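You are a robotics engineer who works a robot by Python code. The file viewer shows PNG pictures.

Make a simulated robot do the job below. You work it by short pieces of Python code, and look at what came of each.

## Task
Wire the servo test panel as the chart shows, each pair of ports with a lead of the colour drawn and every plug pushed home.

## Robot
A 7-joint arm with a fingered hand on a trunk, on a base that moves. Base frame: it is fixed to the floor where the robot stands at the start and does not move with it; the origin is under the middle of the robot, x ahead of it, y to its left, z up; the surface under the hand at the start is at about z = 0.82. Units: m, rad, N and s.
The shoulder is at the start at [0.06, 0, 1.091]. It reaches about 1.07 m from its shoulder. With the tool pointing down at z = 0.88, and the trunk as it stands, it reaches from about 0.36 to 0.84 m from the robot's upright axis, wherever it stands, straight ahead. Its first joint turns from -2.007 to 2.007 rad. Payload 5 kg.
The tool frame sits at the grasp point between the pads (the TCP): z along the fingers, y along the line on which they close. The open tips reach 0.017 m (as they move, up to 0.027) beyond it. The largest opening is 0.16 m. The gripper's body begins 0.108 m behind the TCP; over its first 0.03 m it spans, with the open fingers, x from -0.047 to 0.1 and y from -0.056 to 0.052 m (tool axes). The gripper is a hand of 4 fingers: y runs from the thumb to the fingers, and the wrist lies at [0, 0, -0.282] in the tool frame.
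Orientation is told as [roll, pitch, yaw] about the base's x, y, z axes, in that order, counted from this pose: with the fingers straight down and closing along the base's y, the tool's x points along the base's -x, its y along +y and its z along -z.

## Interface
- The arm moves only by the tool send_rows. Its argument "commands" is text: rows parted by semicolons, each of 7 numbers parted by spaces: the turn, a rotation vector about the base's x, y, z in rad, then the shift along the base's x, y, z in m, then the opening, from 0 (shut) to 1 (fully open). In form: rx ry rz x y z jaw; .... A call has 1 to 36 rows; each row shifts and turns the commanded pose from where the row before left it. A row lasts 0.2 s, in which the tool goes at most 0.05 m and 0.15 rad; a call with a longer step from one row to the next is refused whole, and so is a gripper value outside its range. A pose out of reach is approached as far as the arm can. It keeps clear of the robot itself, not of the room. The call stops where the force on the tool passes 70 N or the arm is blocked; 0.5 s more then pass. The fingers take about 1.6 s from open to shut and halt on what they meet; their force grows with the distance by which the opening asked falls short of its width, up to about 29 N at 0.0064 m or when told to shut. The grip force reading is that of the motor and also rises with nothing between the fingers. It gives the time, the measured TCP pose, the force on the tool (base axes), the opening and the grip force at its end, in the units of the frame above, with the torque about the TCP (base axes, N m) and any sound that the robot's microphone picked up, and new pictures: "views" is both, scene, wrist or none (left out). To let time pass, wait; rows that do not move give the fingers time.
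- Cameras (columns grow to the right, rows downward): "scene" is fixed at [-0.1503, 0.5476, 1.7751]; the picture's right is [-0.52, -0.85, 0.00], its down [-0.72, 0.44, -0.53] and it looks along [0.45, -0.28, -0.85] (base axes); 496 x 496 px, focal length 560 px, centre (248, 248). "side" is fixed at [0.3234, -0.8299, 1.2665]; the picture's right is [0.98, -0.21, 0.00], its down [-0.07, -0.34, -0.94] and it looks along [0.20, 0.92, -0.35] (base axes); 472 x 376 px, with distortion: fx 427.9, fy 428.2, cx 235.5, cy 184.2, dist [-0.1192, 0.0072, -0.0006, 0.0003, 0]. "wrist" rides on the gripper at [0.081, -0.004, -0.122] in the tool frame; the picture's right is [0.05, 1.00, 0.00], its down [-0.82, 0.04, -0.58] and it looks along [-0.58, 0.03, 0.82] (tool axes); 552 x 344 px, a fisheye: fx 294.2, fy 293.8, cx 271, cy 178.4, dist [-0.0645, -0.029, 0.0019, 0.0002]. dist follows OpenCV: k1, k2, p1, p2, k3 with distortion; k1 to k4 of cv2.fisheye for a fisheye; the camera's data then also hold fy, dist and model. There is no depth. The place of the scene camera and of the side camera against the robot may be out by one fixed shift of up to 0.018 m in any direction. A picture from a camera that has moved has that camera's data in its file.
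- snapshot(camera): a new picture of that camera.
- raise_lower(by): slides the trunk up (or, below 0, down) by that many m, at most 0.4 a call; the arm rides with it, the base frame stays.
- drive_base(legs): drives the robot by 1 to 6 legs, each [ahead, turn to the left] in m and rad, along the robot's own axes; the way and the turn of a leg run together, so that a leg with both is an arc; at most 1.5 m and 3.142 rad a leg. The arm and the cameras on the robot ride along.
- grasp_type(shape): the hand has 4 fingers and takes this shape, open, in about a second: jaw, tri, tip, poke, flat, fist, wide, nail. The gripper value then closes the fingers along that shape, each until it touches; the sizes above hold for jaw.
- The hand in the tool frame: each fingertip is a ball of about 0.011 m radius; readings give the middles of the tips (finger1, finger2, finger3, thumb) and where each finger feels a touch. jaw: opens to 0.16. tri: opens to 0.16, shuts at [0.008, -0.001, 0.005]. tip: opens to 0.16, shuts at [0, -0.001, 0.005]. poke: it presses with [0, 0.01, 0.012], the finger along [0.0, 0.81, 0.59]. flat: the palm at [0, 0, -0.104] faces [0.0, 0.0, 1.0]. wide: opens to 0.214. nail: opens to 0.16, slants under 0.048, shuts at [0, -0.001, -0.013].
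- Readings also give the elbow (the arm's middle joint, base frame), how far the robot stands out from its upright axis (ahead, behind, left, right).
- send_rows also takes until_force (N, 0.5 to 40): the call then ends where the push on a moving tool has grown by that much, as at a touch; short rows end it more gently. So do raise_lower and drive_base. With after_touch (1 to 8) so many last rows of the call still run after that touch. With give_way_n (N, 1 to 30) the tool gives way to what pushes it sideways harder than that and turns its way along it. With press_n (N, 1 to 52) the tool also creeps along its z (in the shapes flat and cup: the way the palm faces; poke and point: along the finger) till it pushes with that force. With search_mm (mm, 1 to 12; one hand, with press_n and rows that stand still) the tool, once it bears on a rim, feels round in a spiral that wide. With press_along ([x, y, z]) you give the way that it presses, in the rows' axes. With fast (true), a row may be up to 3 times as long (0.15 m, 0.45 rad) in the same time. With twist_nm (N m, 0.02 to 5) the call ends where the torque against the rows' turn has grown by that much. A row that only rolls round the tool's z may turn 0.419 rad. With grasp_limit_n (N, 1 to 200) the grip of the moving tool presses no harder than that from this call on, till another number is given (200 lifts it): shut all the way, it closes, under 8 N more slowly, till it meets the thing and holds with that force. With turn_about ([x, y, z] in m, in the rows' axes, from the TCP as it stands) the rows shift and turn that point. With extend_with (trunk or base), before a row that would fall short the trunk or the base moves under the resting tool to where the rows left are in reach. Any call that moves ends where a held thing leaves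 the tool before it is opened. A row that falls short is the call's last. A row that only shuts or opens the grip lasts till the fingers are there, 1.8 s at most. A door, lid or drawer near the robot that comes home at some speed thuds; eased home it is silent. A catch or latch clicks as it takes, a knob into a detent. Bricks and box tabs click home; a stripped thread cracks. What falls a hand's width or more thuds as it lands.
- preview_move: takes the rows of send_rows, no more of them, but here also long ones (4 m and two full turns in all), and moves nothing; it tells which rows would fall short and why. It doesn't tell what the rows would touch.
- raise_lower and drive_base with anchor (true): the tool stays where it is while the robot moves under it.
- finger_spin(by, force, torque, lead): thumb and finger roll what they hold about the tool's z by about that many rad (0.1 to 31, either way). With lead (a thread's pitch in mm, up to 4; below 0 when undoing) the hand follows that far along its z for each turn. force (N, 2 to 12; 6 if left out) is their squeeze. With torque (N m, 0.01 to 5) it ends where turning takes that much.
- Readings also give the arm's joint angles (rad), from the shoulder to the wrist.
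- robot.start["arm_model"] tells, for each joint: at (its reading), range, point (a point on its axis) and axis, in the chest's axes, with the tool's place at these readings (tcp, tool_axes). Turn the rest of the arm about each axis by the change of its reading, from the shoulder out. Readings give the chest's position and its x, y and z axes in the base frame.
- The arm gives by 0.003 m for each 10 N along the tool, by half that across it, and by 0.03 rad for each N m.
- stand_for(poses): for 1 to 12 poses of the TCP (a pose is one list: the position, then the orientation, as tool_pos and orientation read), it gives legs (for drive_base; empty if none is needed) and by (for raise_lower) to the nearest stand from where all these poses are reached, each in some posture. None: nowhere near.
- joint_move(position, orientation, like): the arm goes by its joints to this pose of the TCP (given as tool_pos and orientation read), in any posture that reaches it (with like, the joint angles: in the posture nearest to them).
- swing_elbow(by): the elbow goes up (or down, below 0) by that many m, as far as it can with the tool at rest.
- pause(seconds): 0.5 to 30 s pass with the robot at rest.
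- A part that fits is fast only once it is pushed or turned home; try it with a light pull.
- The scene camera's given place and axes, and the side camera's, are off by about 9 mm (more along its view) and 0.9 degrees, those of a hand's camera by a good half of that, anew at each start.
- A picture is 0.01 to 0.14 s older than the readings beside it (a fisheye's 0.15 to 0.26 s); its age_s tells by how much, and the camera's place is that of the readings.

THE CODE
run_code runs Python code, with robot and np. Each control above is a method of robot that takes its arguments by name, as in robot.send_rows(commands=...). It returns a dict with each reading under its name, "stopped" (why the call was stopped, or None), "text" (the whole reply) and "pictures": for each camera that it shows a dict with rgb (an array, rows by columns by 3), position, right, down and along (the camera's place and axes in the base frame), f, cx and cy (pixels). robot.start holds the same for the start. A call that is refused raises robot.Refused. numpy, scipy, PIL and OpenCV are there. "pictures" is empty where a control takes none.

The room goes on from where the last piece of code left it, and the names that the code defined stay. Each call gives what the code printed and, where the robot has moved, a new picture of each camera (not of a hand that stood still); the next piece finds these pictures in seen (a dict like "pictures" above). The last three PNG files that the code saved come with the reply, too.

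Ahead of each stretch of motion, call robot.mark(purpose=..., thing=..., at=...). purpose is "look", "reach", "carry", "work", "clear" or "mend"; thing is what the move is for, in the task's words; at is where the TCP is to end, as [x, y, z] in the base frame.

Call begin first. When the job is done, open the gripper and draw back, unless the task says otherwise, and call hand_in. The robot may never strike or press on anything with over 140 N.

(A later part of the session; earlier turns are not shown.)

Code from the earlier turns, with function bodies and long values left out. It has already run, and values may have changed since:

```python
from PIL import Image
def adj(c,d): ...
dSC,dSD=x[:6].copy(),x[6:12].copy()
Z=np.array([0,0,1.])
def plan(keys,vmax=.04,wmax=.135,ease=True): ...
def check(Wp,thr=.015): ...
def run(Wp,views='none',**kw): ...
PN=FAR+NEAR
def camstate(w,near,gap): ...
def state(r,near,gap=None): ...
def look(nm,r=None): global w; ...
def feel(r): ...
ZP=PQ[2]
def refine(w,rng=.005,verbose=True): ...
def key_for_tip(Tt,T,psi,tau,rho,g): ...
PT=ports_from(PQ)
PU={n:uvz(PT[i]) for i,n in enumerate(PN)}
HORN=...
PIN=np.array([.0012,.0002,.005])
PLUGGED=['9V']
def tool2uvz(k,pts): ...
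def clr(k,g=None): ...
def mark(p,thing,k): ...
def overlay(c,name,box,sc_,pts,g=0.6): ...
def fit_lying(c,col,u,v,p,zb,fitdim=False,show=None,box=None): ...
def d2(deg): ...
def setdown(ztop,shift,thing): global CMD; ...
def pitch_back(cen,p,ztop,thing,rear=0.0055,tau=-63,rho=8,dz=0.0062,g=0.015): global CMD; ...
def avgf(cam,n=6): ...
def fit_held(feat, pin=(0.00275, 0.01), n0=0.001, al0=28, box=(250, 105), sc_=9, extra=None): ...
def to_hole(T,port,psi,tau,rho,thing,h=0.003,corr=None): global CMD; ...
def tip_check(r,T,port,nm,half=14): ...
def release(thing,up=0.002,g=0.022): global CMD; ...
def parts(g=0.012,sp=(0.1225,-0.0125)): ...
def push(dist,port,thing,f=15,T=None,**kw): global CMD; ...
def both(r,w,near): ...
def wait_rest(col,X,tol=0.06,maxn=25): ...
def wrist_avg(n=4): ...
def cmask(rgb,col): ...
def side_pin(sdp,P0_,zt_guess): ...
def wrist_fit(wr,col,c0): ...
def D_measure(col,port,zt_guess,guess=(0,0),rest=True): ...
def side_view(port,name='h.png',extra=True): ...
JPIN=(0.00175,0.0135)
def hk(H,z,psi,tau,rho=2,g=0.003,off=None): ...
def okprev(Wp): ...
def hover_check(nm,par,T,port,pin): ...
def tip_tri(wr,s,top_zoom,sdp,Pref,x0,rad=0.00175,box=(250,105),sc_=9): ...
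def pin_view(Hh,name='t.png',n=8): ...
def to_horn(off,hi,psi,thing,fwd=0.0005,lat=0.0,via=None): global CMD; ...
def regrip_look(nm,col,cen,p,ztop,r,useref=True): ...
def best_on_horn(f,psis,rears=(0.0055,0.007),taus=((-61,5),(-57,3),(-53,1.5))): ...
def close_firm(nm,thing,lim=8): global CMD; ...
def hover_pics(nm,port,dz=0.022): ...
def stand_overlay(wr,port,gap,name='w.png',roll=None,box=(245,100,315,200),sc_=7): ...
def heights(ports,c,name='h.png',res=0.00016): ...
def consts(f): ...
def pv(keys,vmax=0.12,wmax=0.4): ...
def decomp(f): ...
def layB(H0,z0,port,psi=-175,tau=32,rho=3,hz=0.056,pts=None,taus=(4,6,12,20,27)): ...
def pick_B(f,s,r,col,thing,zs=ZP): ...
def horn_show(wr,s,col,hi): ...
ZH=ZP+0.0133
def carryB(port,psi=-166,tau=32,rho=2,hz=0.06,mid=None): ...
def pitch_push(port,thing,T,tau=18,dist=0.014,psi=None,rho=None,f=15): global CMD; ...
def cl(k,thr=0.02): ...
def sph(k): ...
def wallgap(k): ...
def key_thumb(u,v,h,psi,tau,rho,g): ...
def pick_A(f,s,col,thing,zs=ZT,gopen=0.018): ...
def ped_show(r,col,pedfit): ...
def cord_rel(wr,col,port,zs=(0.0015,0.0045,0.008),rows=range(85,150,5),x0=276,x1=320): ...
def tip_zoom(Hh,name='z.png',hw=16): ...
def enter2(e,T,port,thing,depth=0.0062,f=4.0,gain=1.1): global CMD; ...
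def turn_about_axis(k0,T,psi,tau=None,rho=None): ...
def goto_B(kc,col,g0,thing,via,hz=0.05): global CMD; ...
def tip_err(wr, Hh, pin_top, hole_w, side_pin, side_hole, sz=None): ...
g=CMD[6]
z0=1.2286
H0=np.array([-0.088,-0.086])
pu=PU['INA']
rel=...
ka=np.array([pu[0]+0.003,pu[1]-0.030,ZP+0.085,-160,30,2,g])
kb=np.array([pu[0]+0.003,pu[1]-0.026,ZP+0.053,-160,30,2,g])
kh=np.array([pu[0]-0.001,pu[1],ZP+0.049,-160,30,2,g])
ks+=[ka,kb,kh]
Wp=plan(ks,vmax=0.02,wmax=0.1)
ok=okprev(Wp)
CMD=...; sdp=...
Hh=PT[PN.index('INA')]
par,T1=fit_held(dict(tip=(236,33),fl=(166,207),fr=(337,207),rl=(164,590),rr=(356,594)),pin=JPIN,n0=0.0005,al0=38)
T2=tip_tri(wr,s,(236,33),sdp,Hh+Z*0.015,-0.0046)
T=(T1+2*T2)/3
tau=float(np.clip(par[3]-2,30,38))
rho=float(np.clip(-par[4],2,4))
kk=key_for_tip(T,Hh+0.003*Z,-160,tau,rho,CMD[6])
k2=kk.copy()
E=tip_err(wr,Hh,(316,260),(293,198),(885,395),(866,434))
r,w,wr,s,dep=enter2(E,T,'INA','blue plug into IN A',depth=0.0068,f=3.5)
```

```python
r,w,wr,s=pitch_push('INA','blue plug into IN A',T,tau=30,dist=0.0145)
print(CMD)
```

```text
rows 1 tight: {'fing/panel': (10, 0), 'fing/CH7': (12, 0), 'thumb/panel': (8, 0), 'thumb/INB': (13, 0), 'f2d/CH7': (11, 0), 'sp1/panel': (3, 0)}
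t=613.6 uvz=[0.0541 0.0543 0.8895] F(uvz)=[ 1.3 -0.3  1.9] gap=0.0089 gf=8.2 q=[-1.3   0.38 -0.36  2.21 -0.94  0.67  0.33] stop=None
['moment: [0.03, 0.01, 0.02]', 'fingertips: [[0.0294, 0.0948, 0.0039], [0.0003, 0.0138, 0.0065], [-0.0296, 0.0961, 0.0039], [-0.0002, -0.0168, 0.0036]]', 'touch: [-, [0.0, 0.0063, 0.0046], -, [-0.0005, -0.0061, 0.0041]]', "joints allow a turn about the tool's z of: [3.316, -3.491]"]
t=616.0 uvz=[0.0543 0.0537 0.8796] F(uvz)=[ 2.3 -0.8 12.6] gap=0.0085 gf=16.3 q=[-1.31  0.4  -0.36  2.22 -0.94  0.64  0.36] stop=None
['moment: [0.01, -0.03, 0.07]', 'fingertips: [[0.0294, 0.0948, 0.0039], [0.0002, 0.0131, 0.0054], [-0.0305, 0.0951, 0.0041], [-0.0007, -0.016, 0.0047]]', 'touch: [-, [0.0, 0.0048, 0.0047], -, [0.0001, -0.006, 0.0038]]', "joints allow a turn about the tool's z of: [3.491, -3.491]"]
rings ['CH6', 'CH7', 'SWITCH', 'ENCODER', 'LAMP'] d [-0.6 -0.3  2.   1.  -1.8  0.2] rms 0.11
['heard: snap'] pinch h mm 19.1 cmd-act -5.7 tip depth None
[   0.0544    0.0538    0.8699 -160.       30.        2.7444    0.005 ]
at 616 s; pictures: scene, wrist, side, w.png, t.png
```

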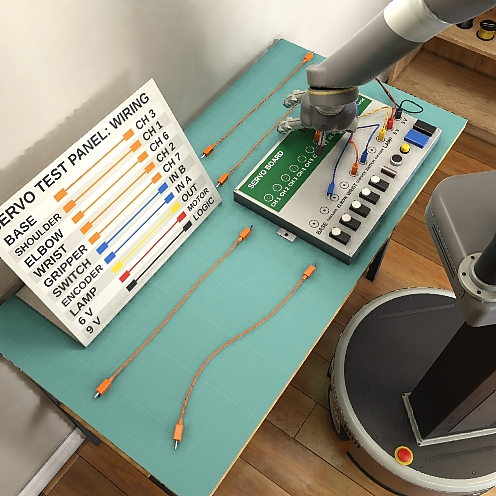

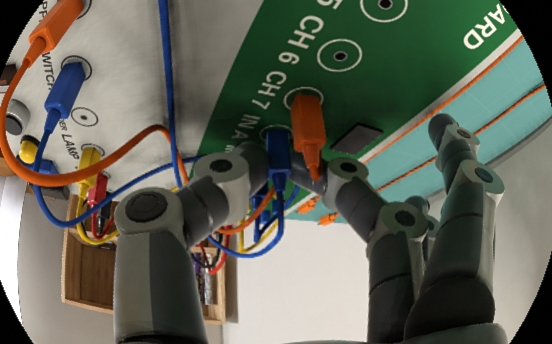

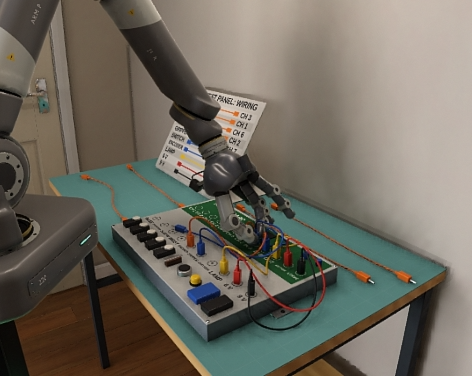

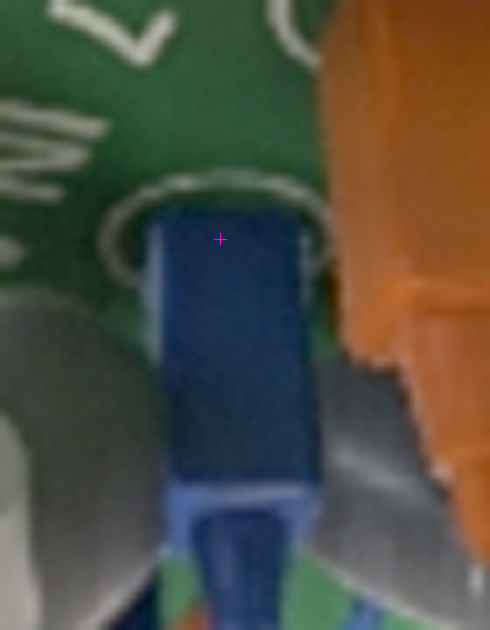

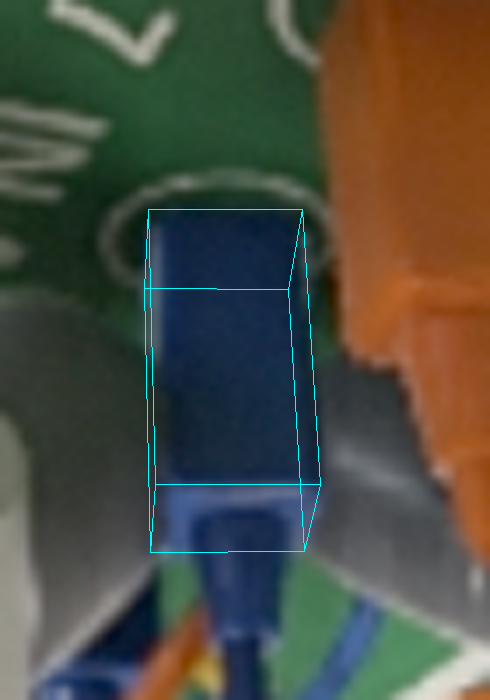

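```python
PLUGGED.append('INA')
kc=release('blue plug in IN A',up=0.006,g=0.02)
kc=CMD.copy(); kc[:2]+=0.006*d2(CMD[3]); kc[2]+=0.03
thing='blue lead for ENCODER, second plug'
out=goto_B(kc,'blue',(-0.08,-0.04,-150),thing,[np.array([0.02,0.035,ZP+0.085,-158,20,2,0.021]),np.array([-0.05,-0.015,ZP+0.078,-155,7,0,0.022])])
```

```text
t=617.4 uvz=[0.0545 0.0522 0.8821] F(uvz)=[-1.7 -2.7  3.1] gap=0.0222 gf=0.1 q=[-1.3   0.39 -0.36  2.22 -0.94  0.64  0.35] stop=None
[  -0.0837   -0.0438 -160.7341    0.024     0.012 ] 0.13128334357952742
{'th': (4.8, 0), 'fi': (2.7, 0), 'nail': (0.0, 0), 'sp': (17.9, 0)} {'fing/panel': 3, 'thumb/panel': 4}
rows 10 tight: {'fing/panel': (11, 0), 'fing/CH7': (11, 1), 'fing/INA': (1, 1), 'thumb/panel': (9, 0), 'thumb/INB': (14, 0), 'thumb/INA': (3, 0), 'f2d/CH7': (15, 0)}
every row is in reach
t=619.8 uvz=[-0.0812 -0.0428  0.9109] F(uvz)=[ 0.1 -0.5  0.1] gap=0.0216 gf=0.1 q=[-1.12  0.17 -0.11  2.27 -0.2   0.85 -0.35] stop=None
['moment: [0.02, -0.03, 0.01]', 'fingertips: [[0.0302, 0.1227, -0.013], [0.0, 0.0221, 0.007], [-0.0296, 0.1245, -0.0154], [0.0003, -0.023, 0.0037]]', "joints allow a turn about the tool's z of: [3.665, -2.793]"]
rings ['CH1', 'CH2', 'CH3', 'CH4', 'CH6', 'SHOULDER', 'ELBOW'] d [ 1.7 -1.6  2.2 -7.9 -7.1  9.5] rms 0.16
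[  -0.0786   -0.0406    0.9101 -160.5946    0.5587   -1.3361    0.022 ] [  -0.0823   -0.0431    0.9059 -161.1465   -0.       -1.3751    0.0216]
[  -0.0851   -0.0446 -160.7108    0.024     0.012 ] 0.10931467666800299
at 620 s; pictures: scene, wrist, side, w.png
```

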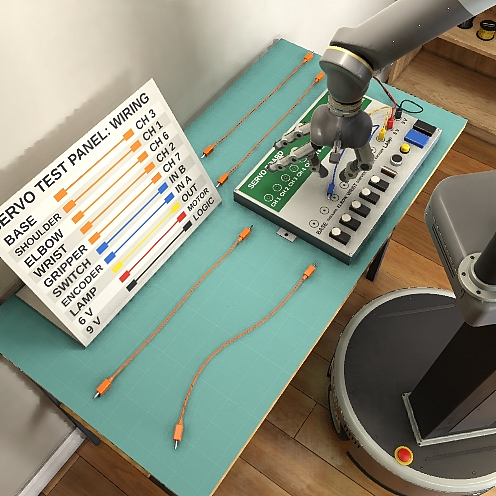

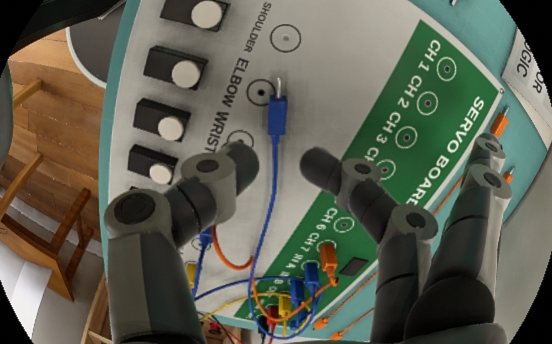

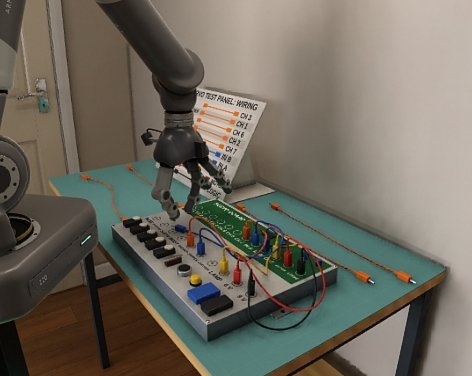

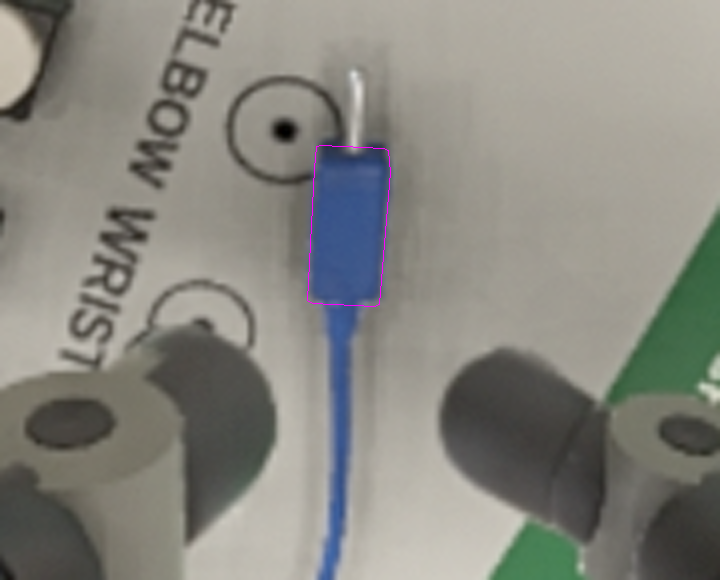

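```python
import inspect
print(CMD, thing)
sd=adj(avgf('side',6),dSD)
Image.fromarray(heights(['CH7','INA','INB','OUT'],sd)).save('h.png')
sc=robot.snapshot(camera='scene')
wr=robot.snapshot(camera='wrist')
print(sc.keys())
```

```text
[  -0.0837   -0.0438    0.9065 -160.7341    0.       -1.        0.022 ] blue lead for ENCODER, second plug
dict_keys(['stopped', 'text', 'taken', 'pictures'])
at 620 s; pictures: h.png
```

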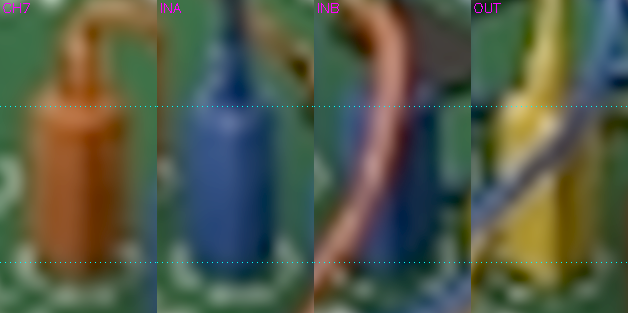

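```python
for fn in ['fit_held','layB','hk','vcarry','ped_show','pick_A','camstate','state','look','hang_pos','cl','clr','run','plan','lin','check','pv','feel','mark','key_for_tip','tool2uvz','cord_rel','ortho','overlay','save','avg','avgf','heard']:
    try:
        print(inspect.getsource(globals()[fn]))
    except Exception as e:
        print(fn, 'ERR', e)
Image.fromarray(sc['pictures']['scene']['rgb']).resize((992,992),Image.LANCZOS).save('s.png')
Image.fromarray(wr['pictures']['wrist']['rgb']).resize((1104,688),Image.LANCZOS).save('w.png')
Image.fromarray(sd['rgb']).resize((1416,1128),Image.LANCZOS).save('d.png')
```

```text
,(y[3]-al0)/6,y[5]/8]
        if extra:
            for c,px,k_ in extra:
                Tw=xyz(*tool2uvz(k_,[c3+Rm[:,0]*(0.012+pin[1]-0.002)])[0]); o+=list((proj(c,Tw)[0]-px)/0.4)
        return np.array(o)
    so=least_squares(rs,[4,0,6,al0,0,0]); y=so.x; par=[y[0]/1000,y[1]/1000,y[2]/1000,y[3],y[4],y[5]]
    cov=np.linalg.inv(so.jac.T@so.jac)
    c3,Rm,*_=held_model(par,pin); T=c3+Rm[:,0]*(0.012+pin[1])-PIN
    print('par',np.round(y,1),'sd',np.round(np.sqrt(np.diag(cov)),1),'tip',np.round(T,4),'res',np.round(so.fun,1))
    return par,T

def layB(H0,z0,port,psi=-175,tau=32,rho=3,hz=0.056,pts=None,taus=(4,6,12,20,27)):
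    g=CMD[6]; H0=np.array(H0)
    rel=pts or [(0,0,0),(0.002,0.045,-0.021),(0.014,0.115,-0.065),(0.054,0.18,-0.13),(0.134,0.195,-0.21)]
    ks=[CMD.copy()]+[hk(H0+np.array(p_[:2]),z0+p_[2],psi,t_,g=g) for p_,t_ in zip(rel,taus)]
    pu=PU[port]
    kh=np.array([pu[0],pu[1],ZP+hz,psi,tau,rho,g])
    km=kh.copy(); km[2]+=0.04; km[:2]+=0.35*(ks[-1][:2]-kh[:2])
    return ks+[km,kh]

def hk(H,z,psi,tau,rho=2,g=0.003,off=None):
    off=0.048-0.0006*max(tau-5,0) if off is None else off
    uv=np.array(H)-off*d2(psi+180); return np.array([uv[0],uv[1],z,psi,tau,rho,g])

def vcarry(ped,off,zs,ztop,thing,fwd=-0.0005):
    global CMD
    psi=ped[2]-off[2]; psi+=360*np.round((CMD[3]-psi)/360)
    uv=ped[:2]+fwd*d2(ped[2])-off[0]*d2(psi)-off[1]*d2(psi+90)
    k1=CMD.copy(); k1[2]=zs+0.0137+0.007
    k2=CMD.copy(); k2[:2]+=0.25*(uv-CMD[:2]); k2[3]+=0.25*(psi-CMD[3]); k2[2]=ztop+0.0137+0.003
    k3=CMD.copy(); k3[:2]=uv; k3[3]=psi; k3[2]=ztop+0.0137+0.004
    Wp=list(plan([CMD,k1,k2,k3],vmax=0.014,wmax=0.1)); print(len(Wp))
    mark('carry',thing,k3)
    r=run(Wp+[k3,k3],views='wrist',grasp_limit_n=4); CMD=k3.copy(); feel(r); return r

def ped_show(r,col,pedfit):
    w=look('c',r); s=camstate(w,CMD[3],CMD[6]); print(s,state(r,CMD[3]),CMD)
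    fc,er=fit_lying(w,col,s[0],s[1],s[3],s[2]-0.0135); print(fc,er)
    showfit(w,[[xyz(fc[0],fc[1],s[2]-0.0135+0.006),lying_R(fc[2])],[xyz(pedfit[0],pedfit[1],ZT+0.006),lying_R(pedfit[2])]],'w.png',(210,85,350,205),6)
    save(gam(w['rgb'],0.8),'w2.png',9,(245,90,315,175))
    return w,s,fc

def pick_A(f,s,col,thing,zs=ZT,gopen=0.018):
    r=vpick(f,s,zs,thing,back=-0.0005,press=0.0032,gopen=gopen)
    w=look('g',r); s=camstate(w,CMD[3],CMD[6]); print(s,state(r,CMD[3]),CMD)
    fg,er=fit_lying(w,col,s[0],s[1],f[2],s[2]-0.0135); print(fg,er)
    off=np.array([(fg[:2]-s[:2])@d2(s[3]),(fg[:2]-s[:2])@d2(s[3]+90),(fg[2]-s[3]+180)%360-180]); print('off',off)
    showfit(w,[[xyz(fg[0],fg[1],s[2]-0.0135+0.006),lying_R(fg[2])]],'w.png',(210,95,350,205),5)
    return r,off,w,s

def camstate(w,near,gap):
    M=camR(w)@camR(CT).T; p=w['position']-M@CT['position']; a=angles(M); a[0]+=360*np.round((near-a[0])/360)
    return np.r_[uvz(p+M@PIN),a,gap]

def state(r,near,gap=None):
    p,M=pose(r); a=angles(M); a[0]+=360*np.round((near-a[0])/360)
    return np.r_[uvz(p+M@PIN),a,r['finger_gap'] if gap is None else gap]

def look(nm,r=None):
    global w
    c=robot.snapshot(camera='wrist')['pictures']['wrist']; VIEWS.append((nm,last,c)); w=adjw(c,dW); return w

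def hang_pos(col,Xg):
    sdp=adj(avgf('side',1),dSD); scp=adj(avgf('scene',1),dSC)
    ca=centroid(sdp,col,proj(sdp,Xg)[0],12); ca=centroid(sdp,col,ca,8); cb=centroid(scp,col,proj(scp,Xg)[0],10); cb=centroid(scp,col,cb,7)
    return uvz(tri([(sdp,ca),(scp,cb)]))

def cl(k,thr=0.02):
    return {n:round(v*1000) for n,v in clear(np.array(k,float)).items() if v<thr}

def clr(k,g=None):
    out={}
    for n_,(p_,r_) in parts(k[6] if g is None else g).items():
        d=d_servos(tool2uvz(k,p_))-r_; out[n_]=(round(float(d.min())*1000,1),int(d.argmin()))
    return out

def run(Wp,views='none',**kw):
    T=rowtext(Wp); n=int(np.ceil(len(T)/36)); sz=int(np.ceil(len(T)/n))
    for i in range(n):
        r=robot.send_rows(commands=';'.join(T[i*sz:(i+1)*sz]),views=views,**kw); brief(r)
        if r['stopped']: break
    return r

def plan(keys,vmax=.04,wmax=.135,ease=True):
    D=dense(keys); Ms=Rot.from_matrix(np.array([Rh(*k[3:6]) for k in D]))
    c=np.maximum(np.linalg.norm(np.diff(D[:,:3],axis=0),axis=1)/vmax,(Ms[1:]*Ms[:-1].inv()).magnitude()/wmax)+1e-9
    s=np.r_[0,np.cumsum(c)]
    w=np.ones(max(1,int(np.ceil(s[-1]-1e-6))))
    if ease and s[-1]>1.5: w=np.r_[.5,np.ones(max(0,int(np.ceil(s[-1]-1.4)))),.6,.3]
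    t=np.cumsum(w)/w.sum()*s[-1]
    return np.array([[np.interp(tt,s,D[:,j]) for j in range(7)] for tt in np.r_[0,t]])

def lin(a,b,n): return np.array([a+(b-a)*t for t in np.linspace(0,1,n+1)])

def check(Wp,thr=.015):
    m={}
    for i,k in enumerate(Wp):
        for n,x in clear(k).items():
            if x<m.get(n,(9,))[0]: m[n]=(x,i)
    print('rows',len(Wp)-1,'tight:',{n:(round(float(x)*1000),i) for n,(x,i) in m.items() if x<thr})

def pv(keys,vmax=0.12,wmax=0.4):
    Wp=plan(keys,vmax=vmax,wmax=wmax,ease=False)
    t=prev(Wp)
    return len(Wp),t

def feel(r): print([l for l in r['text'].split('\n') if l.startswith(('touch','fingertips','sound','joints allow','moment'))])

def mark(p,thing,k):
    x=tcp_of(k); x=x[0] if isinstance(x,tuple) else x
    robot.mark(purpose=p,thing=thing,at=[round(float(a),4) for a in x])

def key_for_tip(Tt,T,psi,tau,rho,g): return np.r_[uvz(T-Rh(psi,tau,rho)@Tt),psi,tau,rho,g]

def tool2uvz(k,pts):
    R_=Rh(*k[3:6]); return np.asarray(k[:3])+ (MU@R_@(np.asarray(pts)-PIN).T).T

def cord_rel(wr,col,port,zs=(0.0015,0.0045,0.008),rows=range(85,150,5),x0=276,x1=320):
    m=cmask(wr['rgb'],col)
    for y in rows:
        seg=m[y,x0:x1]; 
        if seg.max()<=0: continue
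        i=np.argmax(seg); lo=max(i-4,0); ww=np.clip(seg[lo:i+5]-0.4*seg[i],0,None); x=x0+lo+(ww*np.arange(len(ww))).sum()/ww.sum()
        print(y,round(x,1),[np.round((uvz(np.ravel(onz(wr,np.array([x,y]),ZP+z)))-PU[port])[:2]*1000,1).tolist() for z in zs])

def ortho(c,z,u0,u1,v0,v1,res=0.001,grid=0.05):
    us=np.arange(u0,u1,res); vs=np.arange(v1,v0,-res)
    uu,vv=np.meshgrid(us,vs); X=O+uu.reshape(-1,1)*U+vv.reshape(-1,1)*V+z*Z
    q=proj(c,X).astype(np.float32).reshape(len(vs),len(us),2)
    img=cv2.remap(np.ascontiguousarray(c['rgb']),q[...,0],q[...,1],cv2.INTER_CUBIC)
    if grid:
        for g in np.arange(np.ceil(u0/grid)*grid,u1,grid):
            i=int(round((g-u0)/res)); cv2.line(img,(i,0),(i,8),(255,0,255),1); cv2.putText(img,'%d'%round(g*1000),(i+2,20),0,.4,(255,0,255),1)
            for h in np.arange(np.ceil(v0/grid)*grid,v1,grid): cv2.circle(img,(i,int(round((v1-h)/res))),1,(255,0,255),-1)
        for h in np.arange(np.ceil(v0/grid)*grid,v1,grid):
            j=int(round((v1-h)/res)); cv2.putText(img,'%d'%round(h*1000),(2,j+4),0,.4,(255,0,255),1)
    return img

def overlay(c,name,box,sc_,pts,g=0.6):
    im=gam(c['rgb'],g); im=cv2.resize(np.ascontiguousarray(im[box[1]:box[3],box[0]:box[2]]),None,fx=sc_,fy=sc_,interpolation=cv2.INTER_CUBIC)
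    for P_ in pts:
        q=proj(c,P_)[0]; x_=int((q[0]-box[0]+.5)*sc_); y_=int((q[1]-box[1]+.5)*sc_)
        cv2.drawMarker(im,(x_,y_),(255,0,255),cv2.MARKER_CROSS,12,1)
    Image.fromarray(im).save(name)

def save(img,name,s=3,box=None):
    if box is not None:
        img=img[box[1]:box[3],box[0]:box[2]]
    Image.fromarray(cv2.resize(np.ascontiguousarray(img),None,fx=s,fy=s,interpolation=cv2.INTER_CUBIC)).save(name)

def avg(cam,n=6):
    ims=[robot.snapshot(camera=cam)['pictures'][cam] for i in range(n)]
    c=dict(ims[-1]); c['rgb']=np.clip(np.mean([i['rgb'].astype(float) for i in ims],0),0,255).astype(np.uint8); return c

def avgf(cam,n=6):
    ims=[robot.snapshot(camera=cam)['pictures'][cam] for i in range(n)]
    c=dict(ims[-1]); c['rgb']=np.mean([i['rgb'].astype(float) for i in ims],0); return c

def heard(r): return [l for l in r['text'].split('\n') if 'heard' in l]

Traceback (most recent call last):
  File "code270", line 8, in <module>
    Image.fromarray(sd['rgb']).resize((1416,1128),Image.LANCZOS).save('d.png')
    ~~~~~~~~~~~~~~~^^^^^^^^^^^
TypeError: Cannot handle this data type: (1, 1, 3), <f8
at 620 s; pictures: s.png, w.png
```

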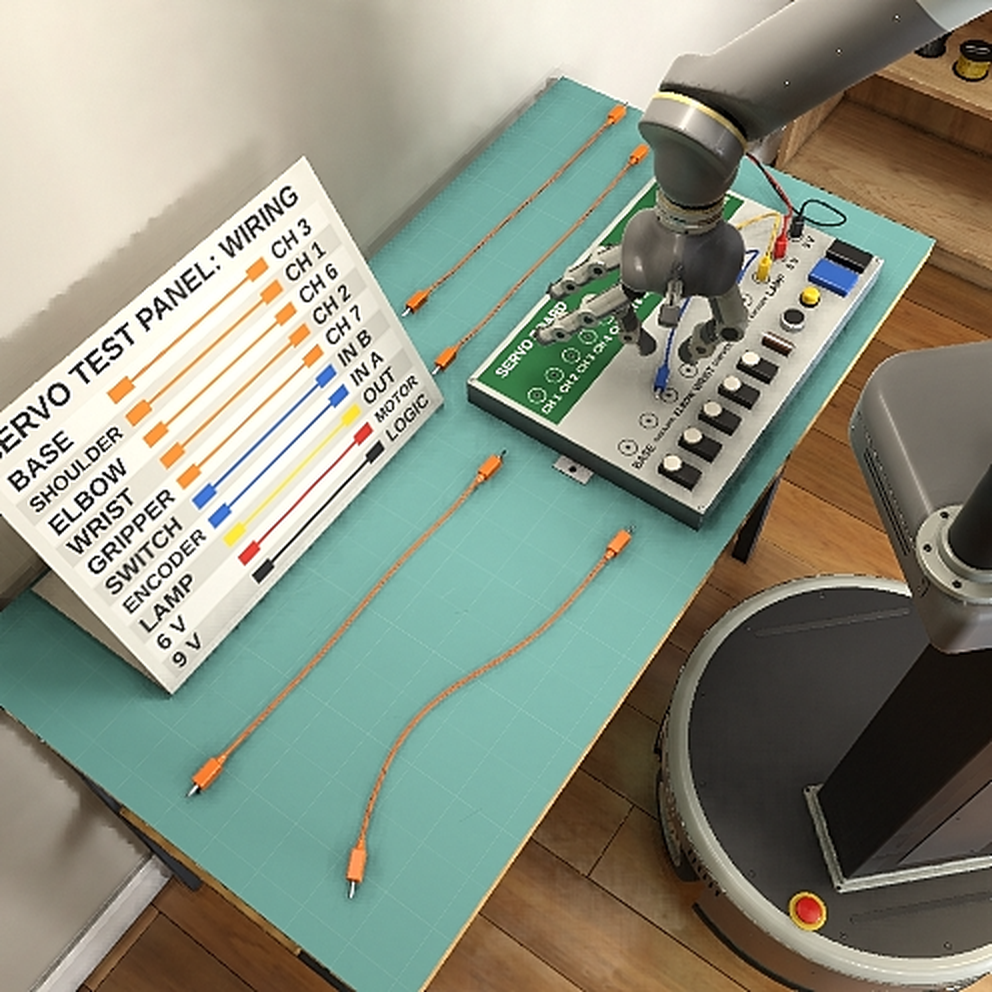

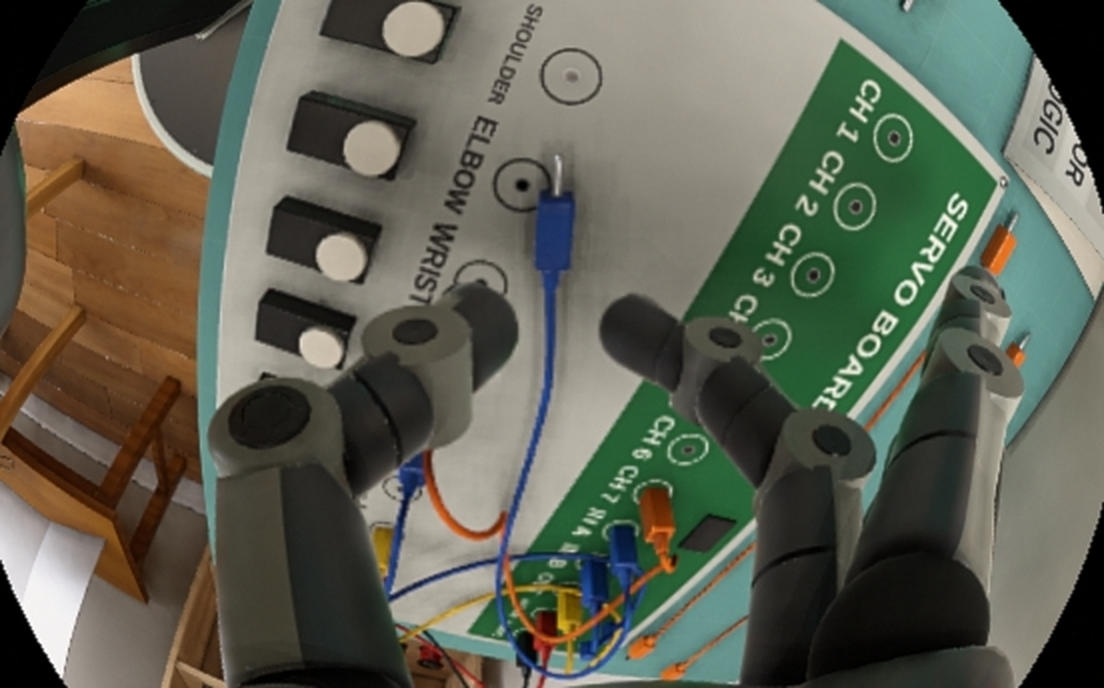

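```python
Image.fromarray(np.clip(sd['rgb'],0,255).astype(np.uint8)).resize((1416,1128),Image.LANCZOS).save('d.png')
```

```text
at 620 s; pictures: d.png
```

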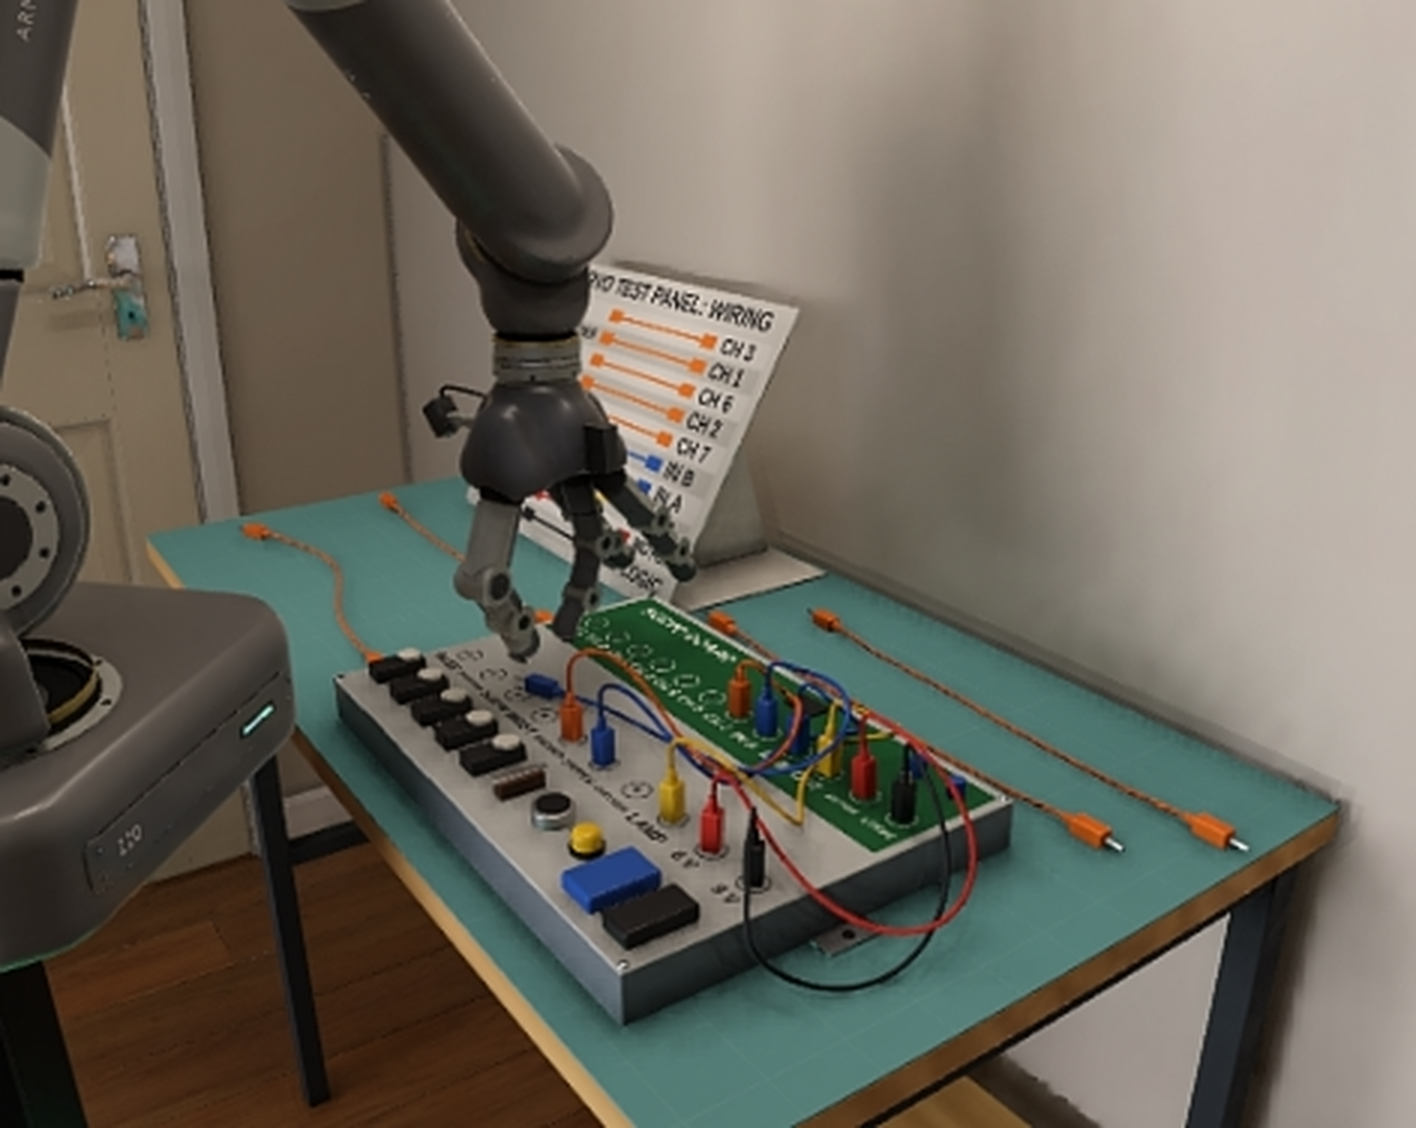

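```python
r,f,s=out
print(f,s,state(r,CMD[3]))
w=look('B2'); wa=wrist_avg(4); w['rgb']=np.clip(wa['rgb'],0,255).astype(np.uint8)
s0=camstate(w,CMD[3],CMD[6]); f0,er=fit_lying(w,'blue',f[0],f[1],f[2],ZP); print('raw',s0,f0,er,(f0[:2]-s0[:2])*1000)
wr,ob=refine(w); s1=camstate(wr,CMD[3],CMD[6]); f1,er=fit_lying(wr,'blue',f[0],f[1],f[2],ZP); print('ref',s1,f1,er,(f1[:2]-s1[:2])*1000)
overlay(wr,'w.png',(150,0,480,260),3,PT)
```

```text
[  -0.0851   -0.0446 -160.7108    0.024     0.012 ] [  -0.0786   -0.0406    0.9101 -160.5946    0.5587   -1.3361    0.022 ] [  -0.0823   -0.0431    0.9059 -161.1465   -0.       -1.3751    0.0216]
raw [  -0.0818   -0.0428    0.907  -161.1264   -0.0528   -1.3324    0.022 ] [  -0.0899   -0.0473 -161.2876    0.024     0.012 ] 0.12699120955489546 [-8.1299 -4.5226]
rings ['CH1', 'CH2', 'CH3', 'CH4', 'CH6', 'SHOULDER', 'ELBOW'] d [ 1.7 -1.6  2.2 -8.  -7.   9.5] rms 0.19
ref [  -0.0786   -0.0406    0.9102 -160.5989    0.5564   -1.34      0.022 ] [  -0.0852   -0.0446 -160.7255    0.024     0.012 ] 0.10708179782123452 [-6.5417 -3.9717]
at 620 s; pictures: w.png
```

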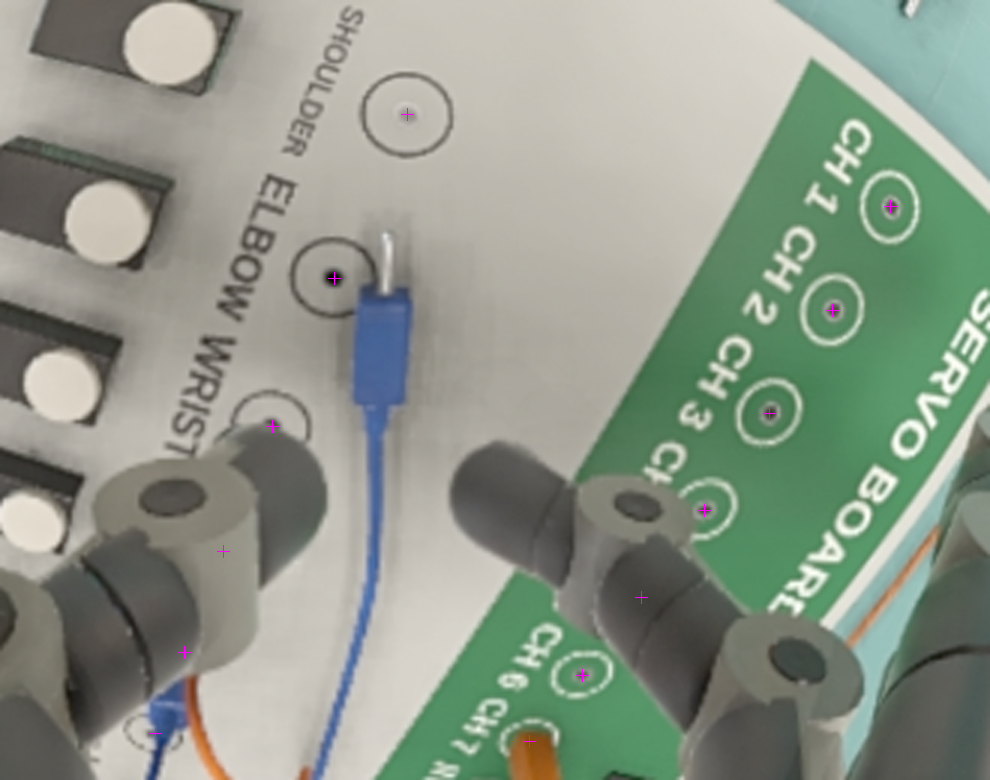

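```python
r,off=pick_B(f1,s1,r,'blue',thing)
```

```text
t=622.0 uvz=[-0.0864 -0.0449  0.8746] F(uvz)=[-1.   0.3  9.8] gap=0.0102 gf=4.3 q=[-1.17  0.25 -0.14  2.3  -0.13  0.72 -0.33] stop=None
['moment: [0.03, 0.01, -0.01]', 'fingertips: [[0.0306, 0.1135, -0.0065], [0.0001, 0.014, 0.0067], [-0.0304, 0.1156, -0.0062], [0.0008, -0.0168, 0.0039]]', 'touch: [-, [0.0001, 0.009, 0.014], -, [0.0001, -0.0137, 0.0135]]', "joints allow a turn about the tool's z of: [3.491, -3.491]"]
[  -0.0866   -0.0435    0.8693 -161.0832   -0.1225   -1.2155    0.007 ] [  -0.0875   -0.0451    0.8696 -161.1432   -0.1719   -1.0886    0.0102] [  -0.0887   -0.0467    0.867  -160.7255    0.       -1.        0.007 ]
[  -0.0851   -0.0433 -161.4394    0.024     0.012 ] 0.22104246917496065
off [-0.0015  0.0002 -0.3562]
at 622 s; pictures: scene, wrist, side, w.png
```

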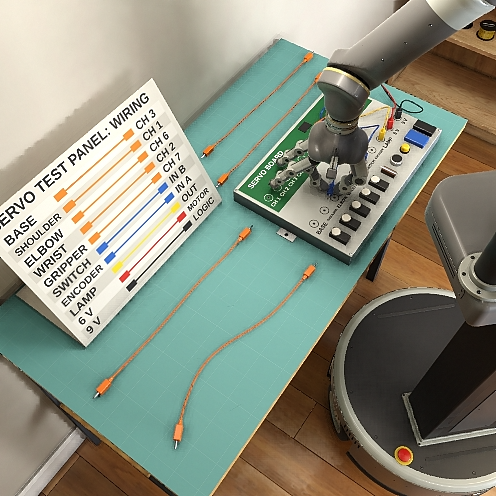

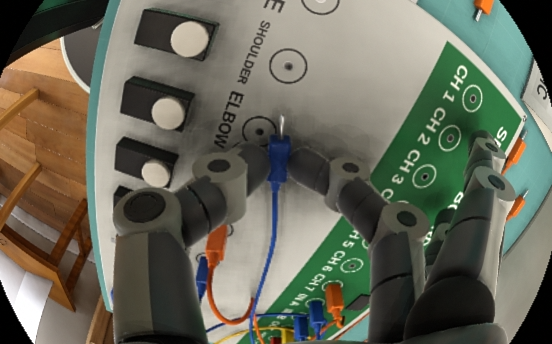

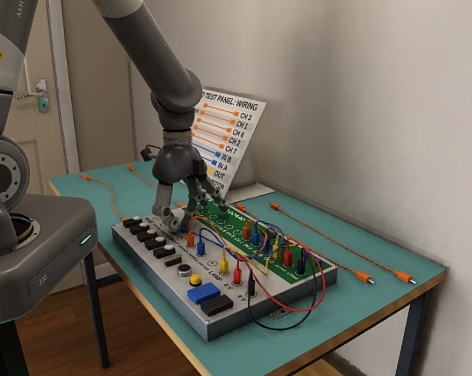

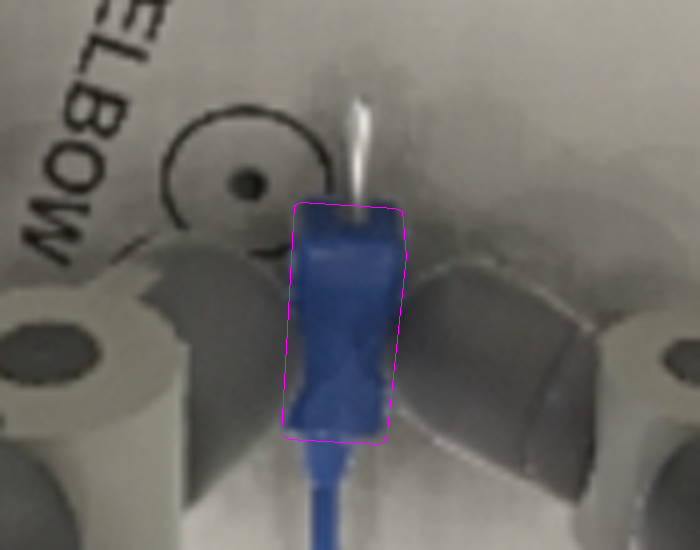

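```python
kt=np.array([HORN[2][0],HORN[2][1],ZH+0.0137,-95,0,-1,0.007]); print(cl(kt,0.015))
r,wr,s,cen=to_horn(off,2,-95,thing,lat=0.001)
fc=horn_show(wr,s,'blue',2); print(s,CMD)
```

```text
{'fing/servos': 7, 'thumb/servos': 8, 'sp1/servos': 6}
t=625.1 uvz=[-0.0924 -0.1113  0.8913] F(uvz)=[ 0.6  0.3 -0.1] gap=0.0097 gf=3.8 q=[-1.05  0.07  0.06  2.47 -0.23  0.71 -1.3 ] stop=None
['moment: [-0.04, -0.03, -0.03]', 'fingertips: [[0.0301, 0.1049, -0.0006], [0.0001, 0.014, 0.0067], [-0.0304, 0.1065, -0.0011], [0.0008, -0.0168, 0.0039]]', 'touch: [-, [0.0, 0.0068, 0.0051], -, [-0.0006, -0.0062, 0.0063]]', "joints allow a turn about the tool's z of: [3.665, -1.396]"]
rings ['CH1', 'CH2', 'CH3', 'CH4', 'CH5', 'CH6', 'BASE', 'ELBOW', 'ENCODER', 'LAMP', '6V'] d [-0.3 -0.5  1.5 -0.4  1.3  0.1] rms 0.29
plug [ -0.091   -0.1116 -96.0327] rms 0.24 rel horn mm [ 3.4 -1.6] bottom above horn 5.1
[ -0.0916  -0.1119   0.8883 -95.3777  -0.0086  -1.2633   0.007 ] [ -0.0938  -0.1128   0.8875 -95.       0.      -1.       0.007 ]
at 625 s; pictures: scene, wrist, side, w.png
```

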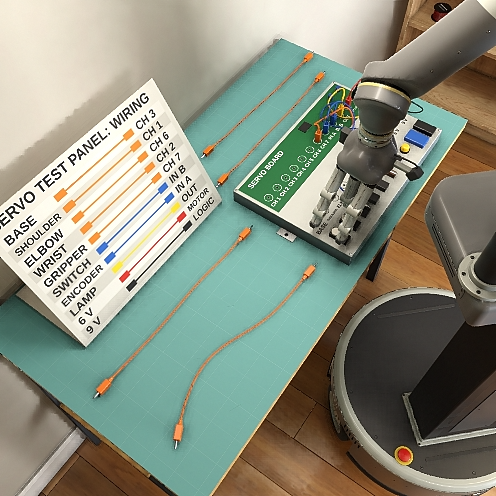

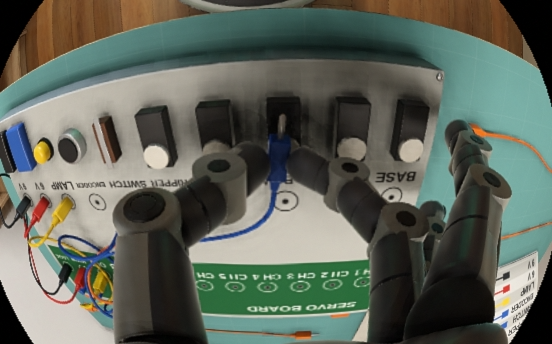

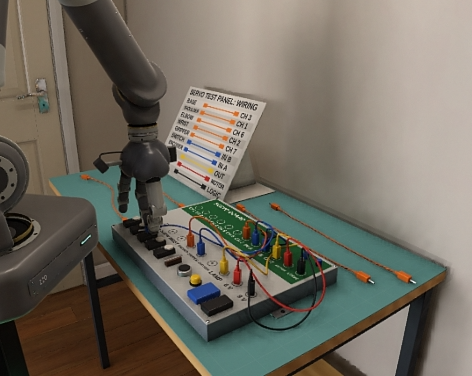

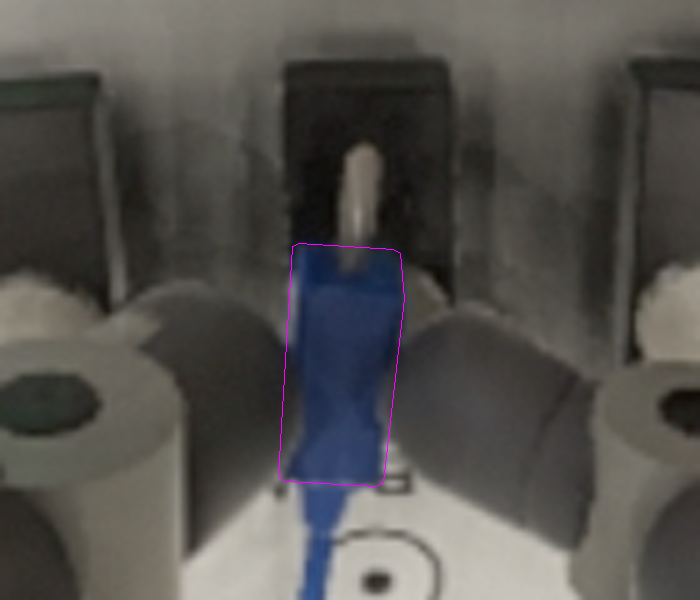

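```python
sh=np.array([-0.0015,0.0005])
for tau,rho in[(-56,3),(-58,4),(-60,5)]:
    c_=fc[:2]+sh+np.array([-0.002,0]); uv=c_-(0.012-0.0062)*d2(-98); k=np.array([uv[0],uv[1],ZH+0.007,-98,tau,rho,0.0155]); print(tau,rho,cl(k,0.012),clr(k))
r=setdown(ZH,sh,thing)
w=look('sd',r); wr,ob=refine(w); s=camstate(wr,CMD[3],CMD[6]); fc=horn_show(wr,s,'blue',2); print(s,CMD)
```

```text
-56 3 {'fing/panel': 10, 'fing/servos': 1, 'thumb/panel': 8, 'thumb/servos': 2, 'f2d/servos': 12, 'thd/servos': 9, 'thk/GRIPPER': 1, 'sp3/panel': 3, 'sp3d/panel': 10} {'th': (-0.5, 3), 'fi': (-0.3, 0), 'nail': (3.0, 0), 'sp': (0.1, 0)}
-58 4 {'fing/panel': 10, 'fing/servos': 1, 'thumb/panel': 8, 'thumb/servos': 2, 'thd/servos': 8, 'thk/GRIPPER': -2, 'sp3/panel': 4, 'sp3d/panel': 10} {'th': (-1.1, 4), 'fi': (-0.1, 0), 'nail': (2.8, 0), 'sp': (1.2, 0)}
-60 5 {'fing/panel': 10, 'fing/servos': 1, 'thumb/panel': 7, 'thumb/servos': 1, 'thd/servos': 7, 'thk/GRIPPER': -4, 'sp3/panel': 5, 'sp3d/panel': 10} {'th': (-1.8, 4), 'fi': (0.2, 0), 'nail': (2.6, 0), 'sp': (2.3, 0)}
t=626.0 uvz=[-0.0931 -0.11    0.8887] F(uvz)=[ 1.1 -0.6  6. ] gap=0.0099 gf=4.0 q=[-1.06  0.08  0.07  2.47 -0.23  0.69 -1.29] stop=None
['moment: [-0.01, -0.04, 0.0]', 'fingertips: [[0.0301, 0.1049, -0.0006], [0.0001, 0.014, 0.0067], [-0.0304, 0.1065, -0.0011], [0.0008, -0.0168, 0.0039]]', 'touch: [-, [0.0001, 0.0059, 0.0066], -, [0.0002, -0.0065, 0.0046]]', "joints allow a turn about the tool's z of: [3.665, -1.396]"]
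rings ['CH1', 'CH2', 'CH3', 'CH4', 'CH5', 'CH6', 'ELBOW', 'ENCODER', 'LAMP'] d [ 0.2 -0.9  1.4 -0.5  1.2 -3. ] rms 0.16
plug [ -0.0922  -0.1095 -96.2923] rms 0.24 rel horn mm [2.2 0.5] bottom above horn 1.0
[ -0.093   -0.1107   0.8843 -95.4671   0.0294  -1.2522   0.007 ] [ -0.0953  -0.1123   0.8813 -95.       0.      -1.       0.007 ]
at 626 s; pictures: scene, wrist, side, w.png
```

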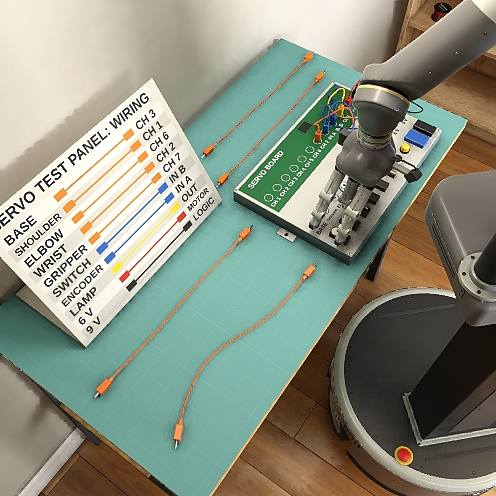

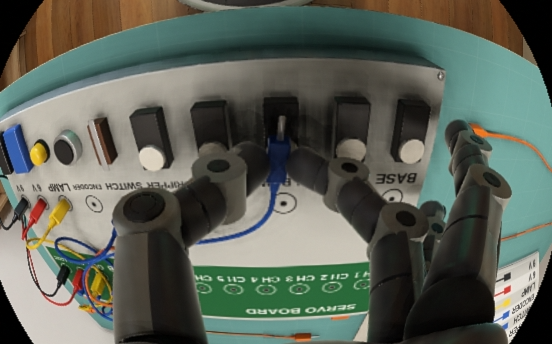

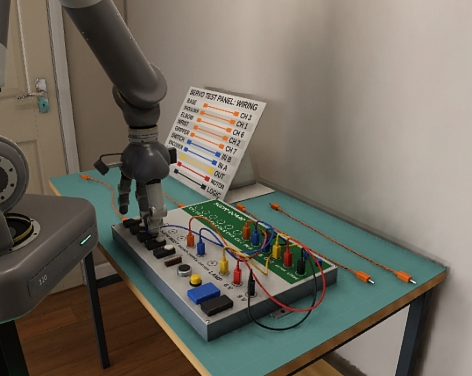

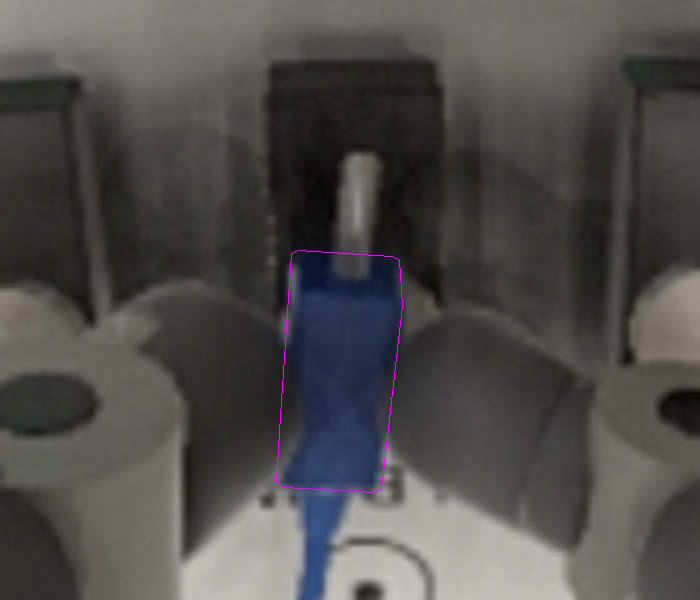

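```python
cen=fc[:2]+np.array([-0.0025,0.0])
for psi in(-98,-96,-94):
    uv=cen-(0.012-0.0062)*d2(psi); k=np.array([uv[0],uv[1],ZH+0.007,psi,-57,3.5,0.0155]); print(psi,cl(k,0.006),clr(k))
r=pitch_back(cen,-96,ZH,thing,rear=0.0062,tau=-57,rho=3.5,dz=0.007,g=0.0155)
fr=regrip_look('rg','blue',cen,-100,ZH,r); print(fr[1],CMD)
```

```text
-98 {'fing/servos': 1, 'thumb/servos': 2, 'thk/GRIPPER': 0, 'sp3/panel': 3} {'th': (-0.5, 3), 'fi': (-0.1, 0), 'nail': (2.9, 0), 'sp': (0.7, 0)}
-96 {'fing/servos': 1, 'thumb/servos': 1, 'thk/GRIPPER': 1, 'sp3/panel': 5} {'th': (-0.4, 3), 'fi': (0.1, 0), 'nail': (2.9, 0), 'sp': (0.7, 0)}
-94 {'fing/servos': 1, 'thumb/servos': 1, 'thk/GRIPPER': 2, 'sp3/panel': 6} {'th': (-0.3, 3), 'fi': (0.3, 0), 'nail': (2.9, 0), 'sp': (0.7, 0)}
t=628.6 uvz=[-0.0917 -0.0962  0.8809] F(uvz)=[1.3 1.1 8.2] gap=0.0142 gf=0.1 q=[-0.84  0.79  0.08  1.76 -0.43  1.9  -2.08] stop=None
['moment: [0.61, 0.0, -0.14]', 'fingertips: [[0.0301, 0.1049, -0.0006], [-0.0001, 0.0173, 0.006], [-0.0298, 0.1075, -0.0023], [-0.0001, -0.0195, 0.0041]]', 'touch: [-, -, [-0.0369, 0.1066, 0.0035], [-0.0071, -0.0265, 0.0063]]', "joints allow a turn about the tool's z of: [6.283, -1.571]"]
rings ['SHOULDER', 'ELBOW', 'WRIST', 'SWITCH', 'ENCODER', 'LAMP'] d [ 1.4 -1.2 -0.2 -0.5 -0.6 -1. ] rms 0.14
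plug [  -0.0936   -0.1038 -109.1137] rms 0.29 from rear 7.5 left -0.3 above axis 3.4 relyaw -13.1
[ -0.0918  -0.0997   0.8792 -96.3422 -56.8667   4.306    0.0155] [ -0.0941  -0.1038   0.8768 -96.     -57.       3.5      0.0155]
at 629 s; pictures: scene, wrist, side, w.png
```

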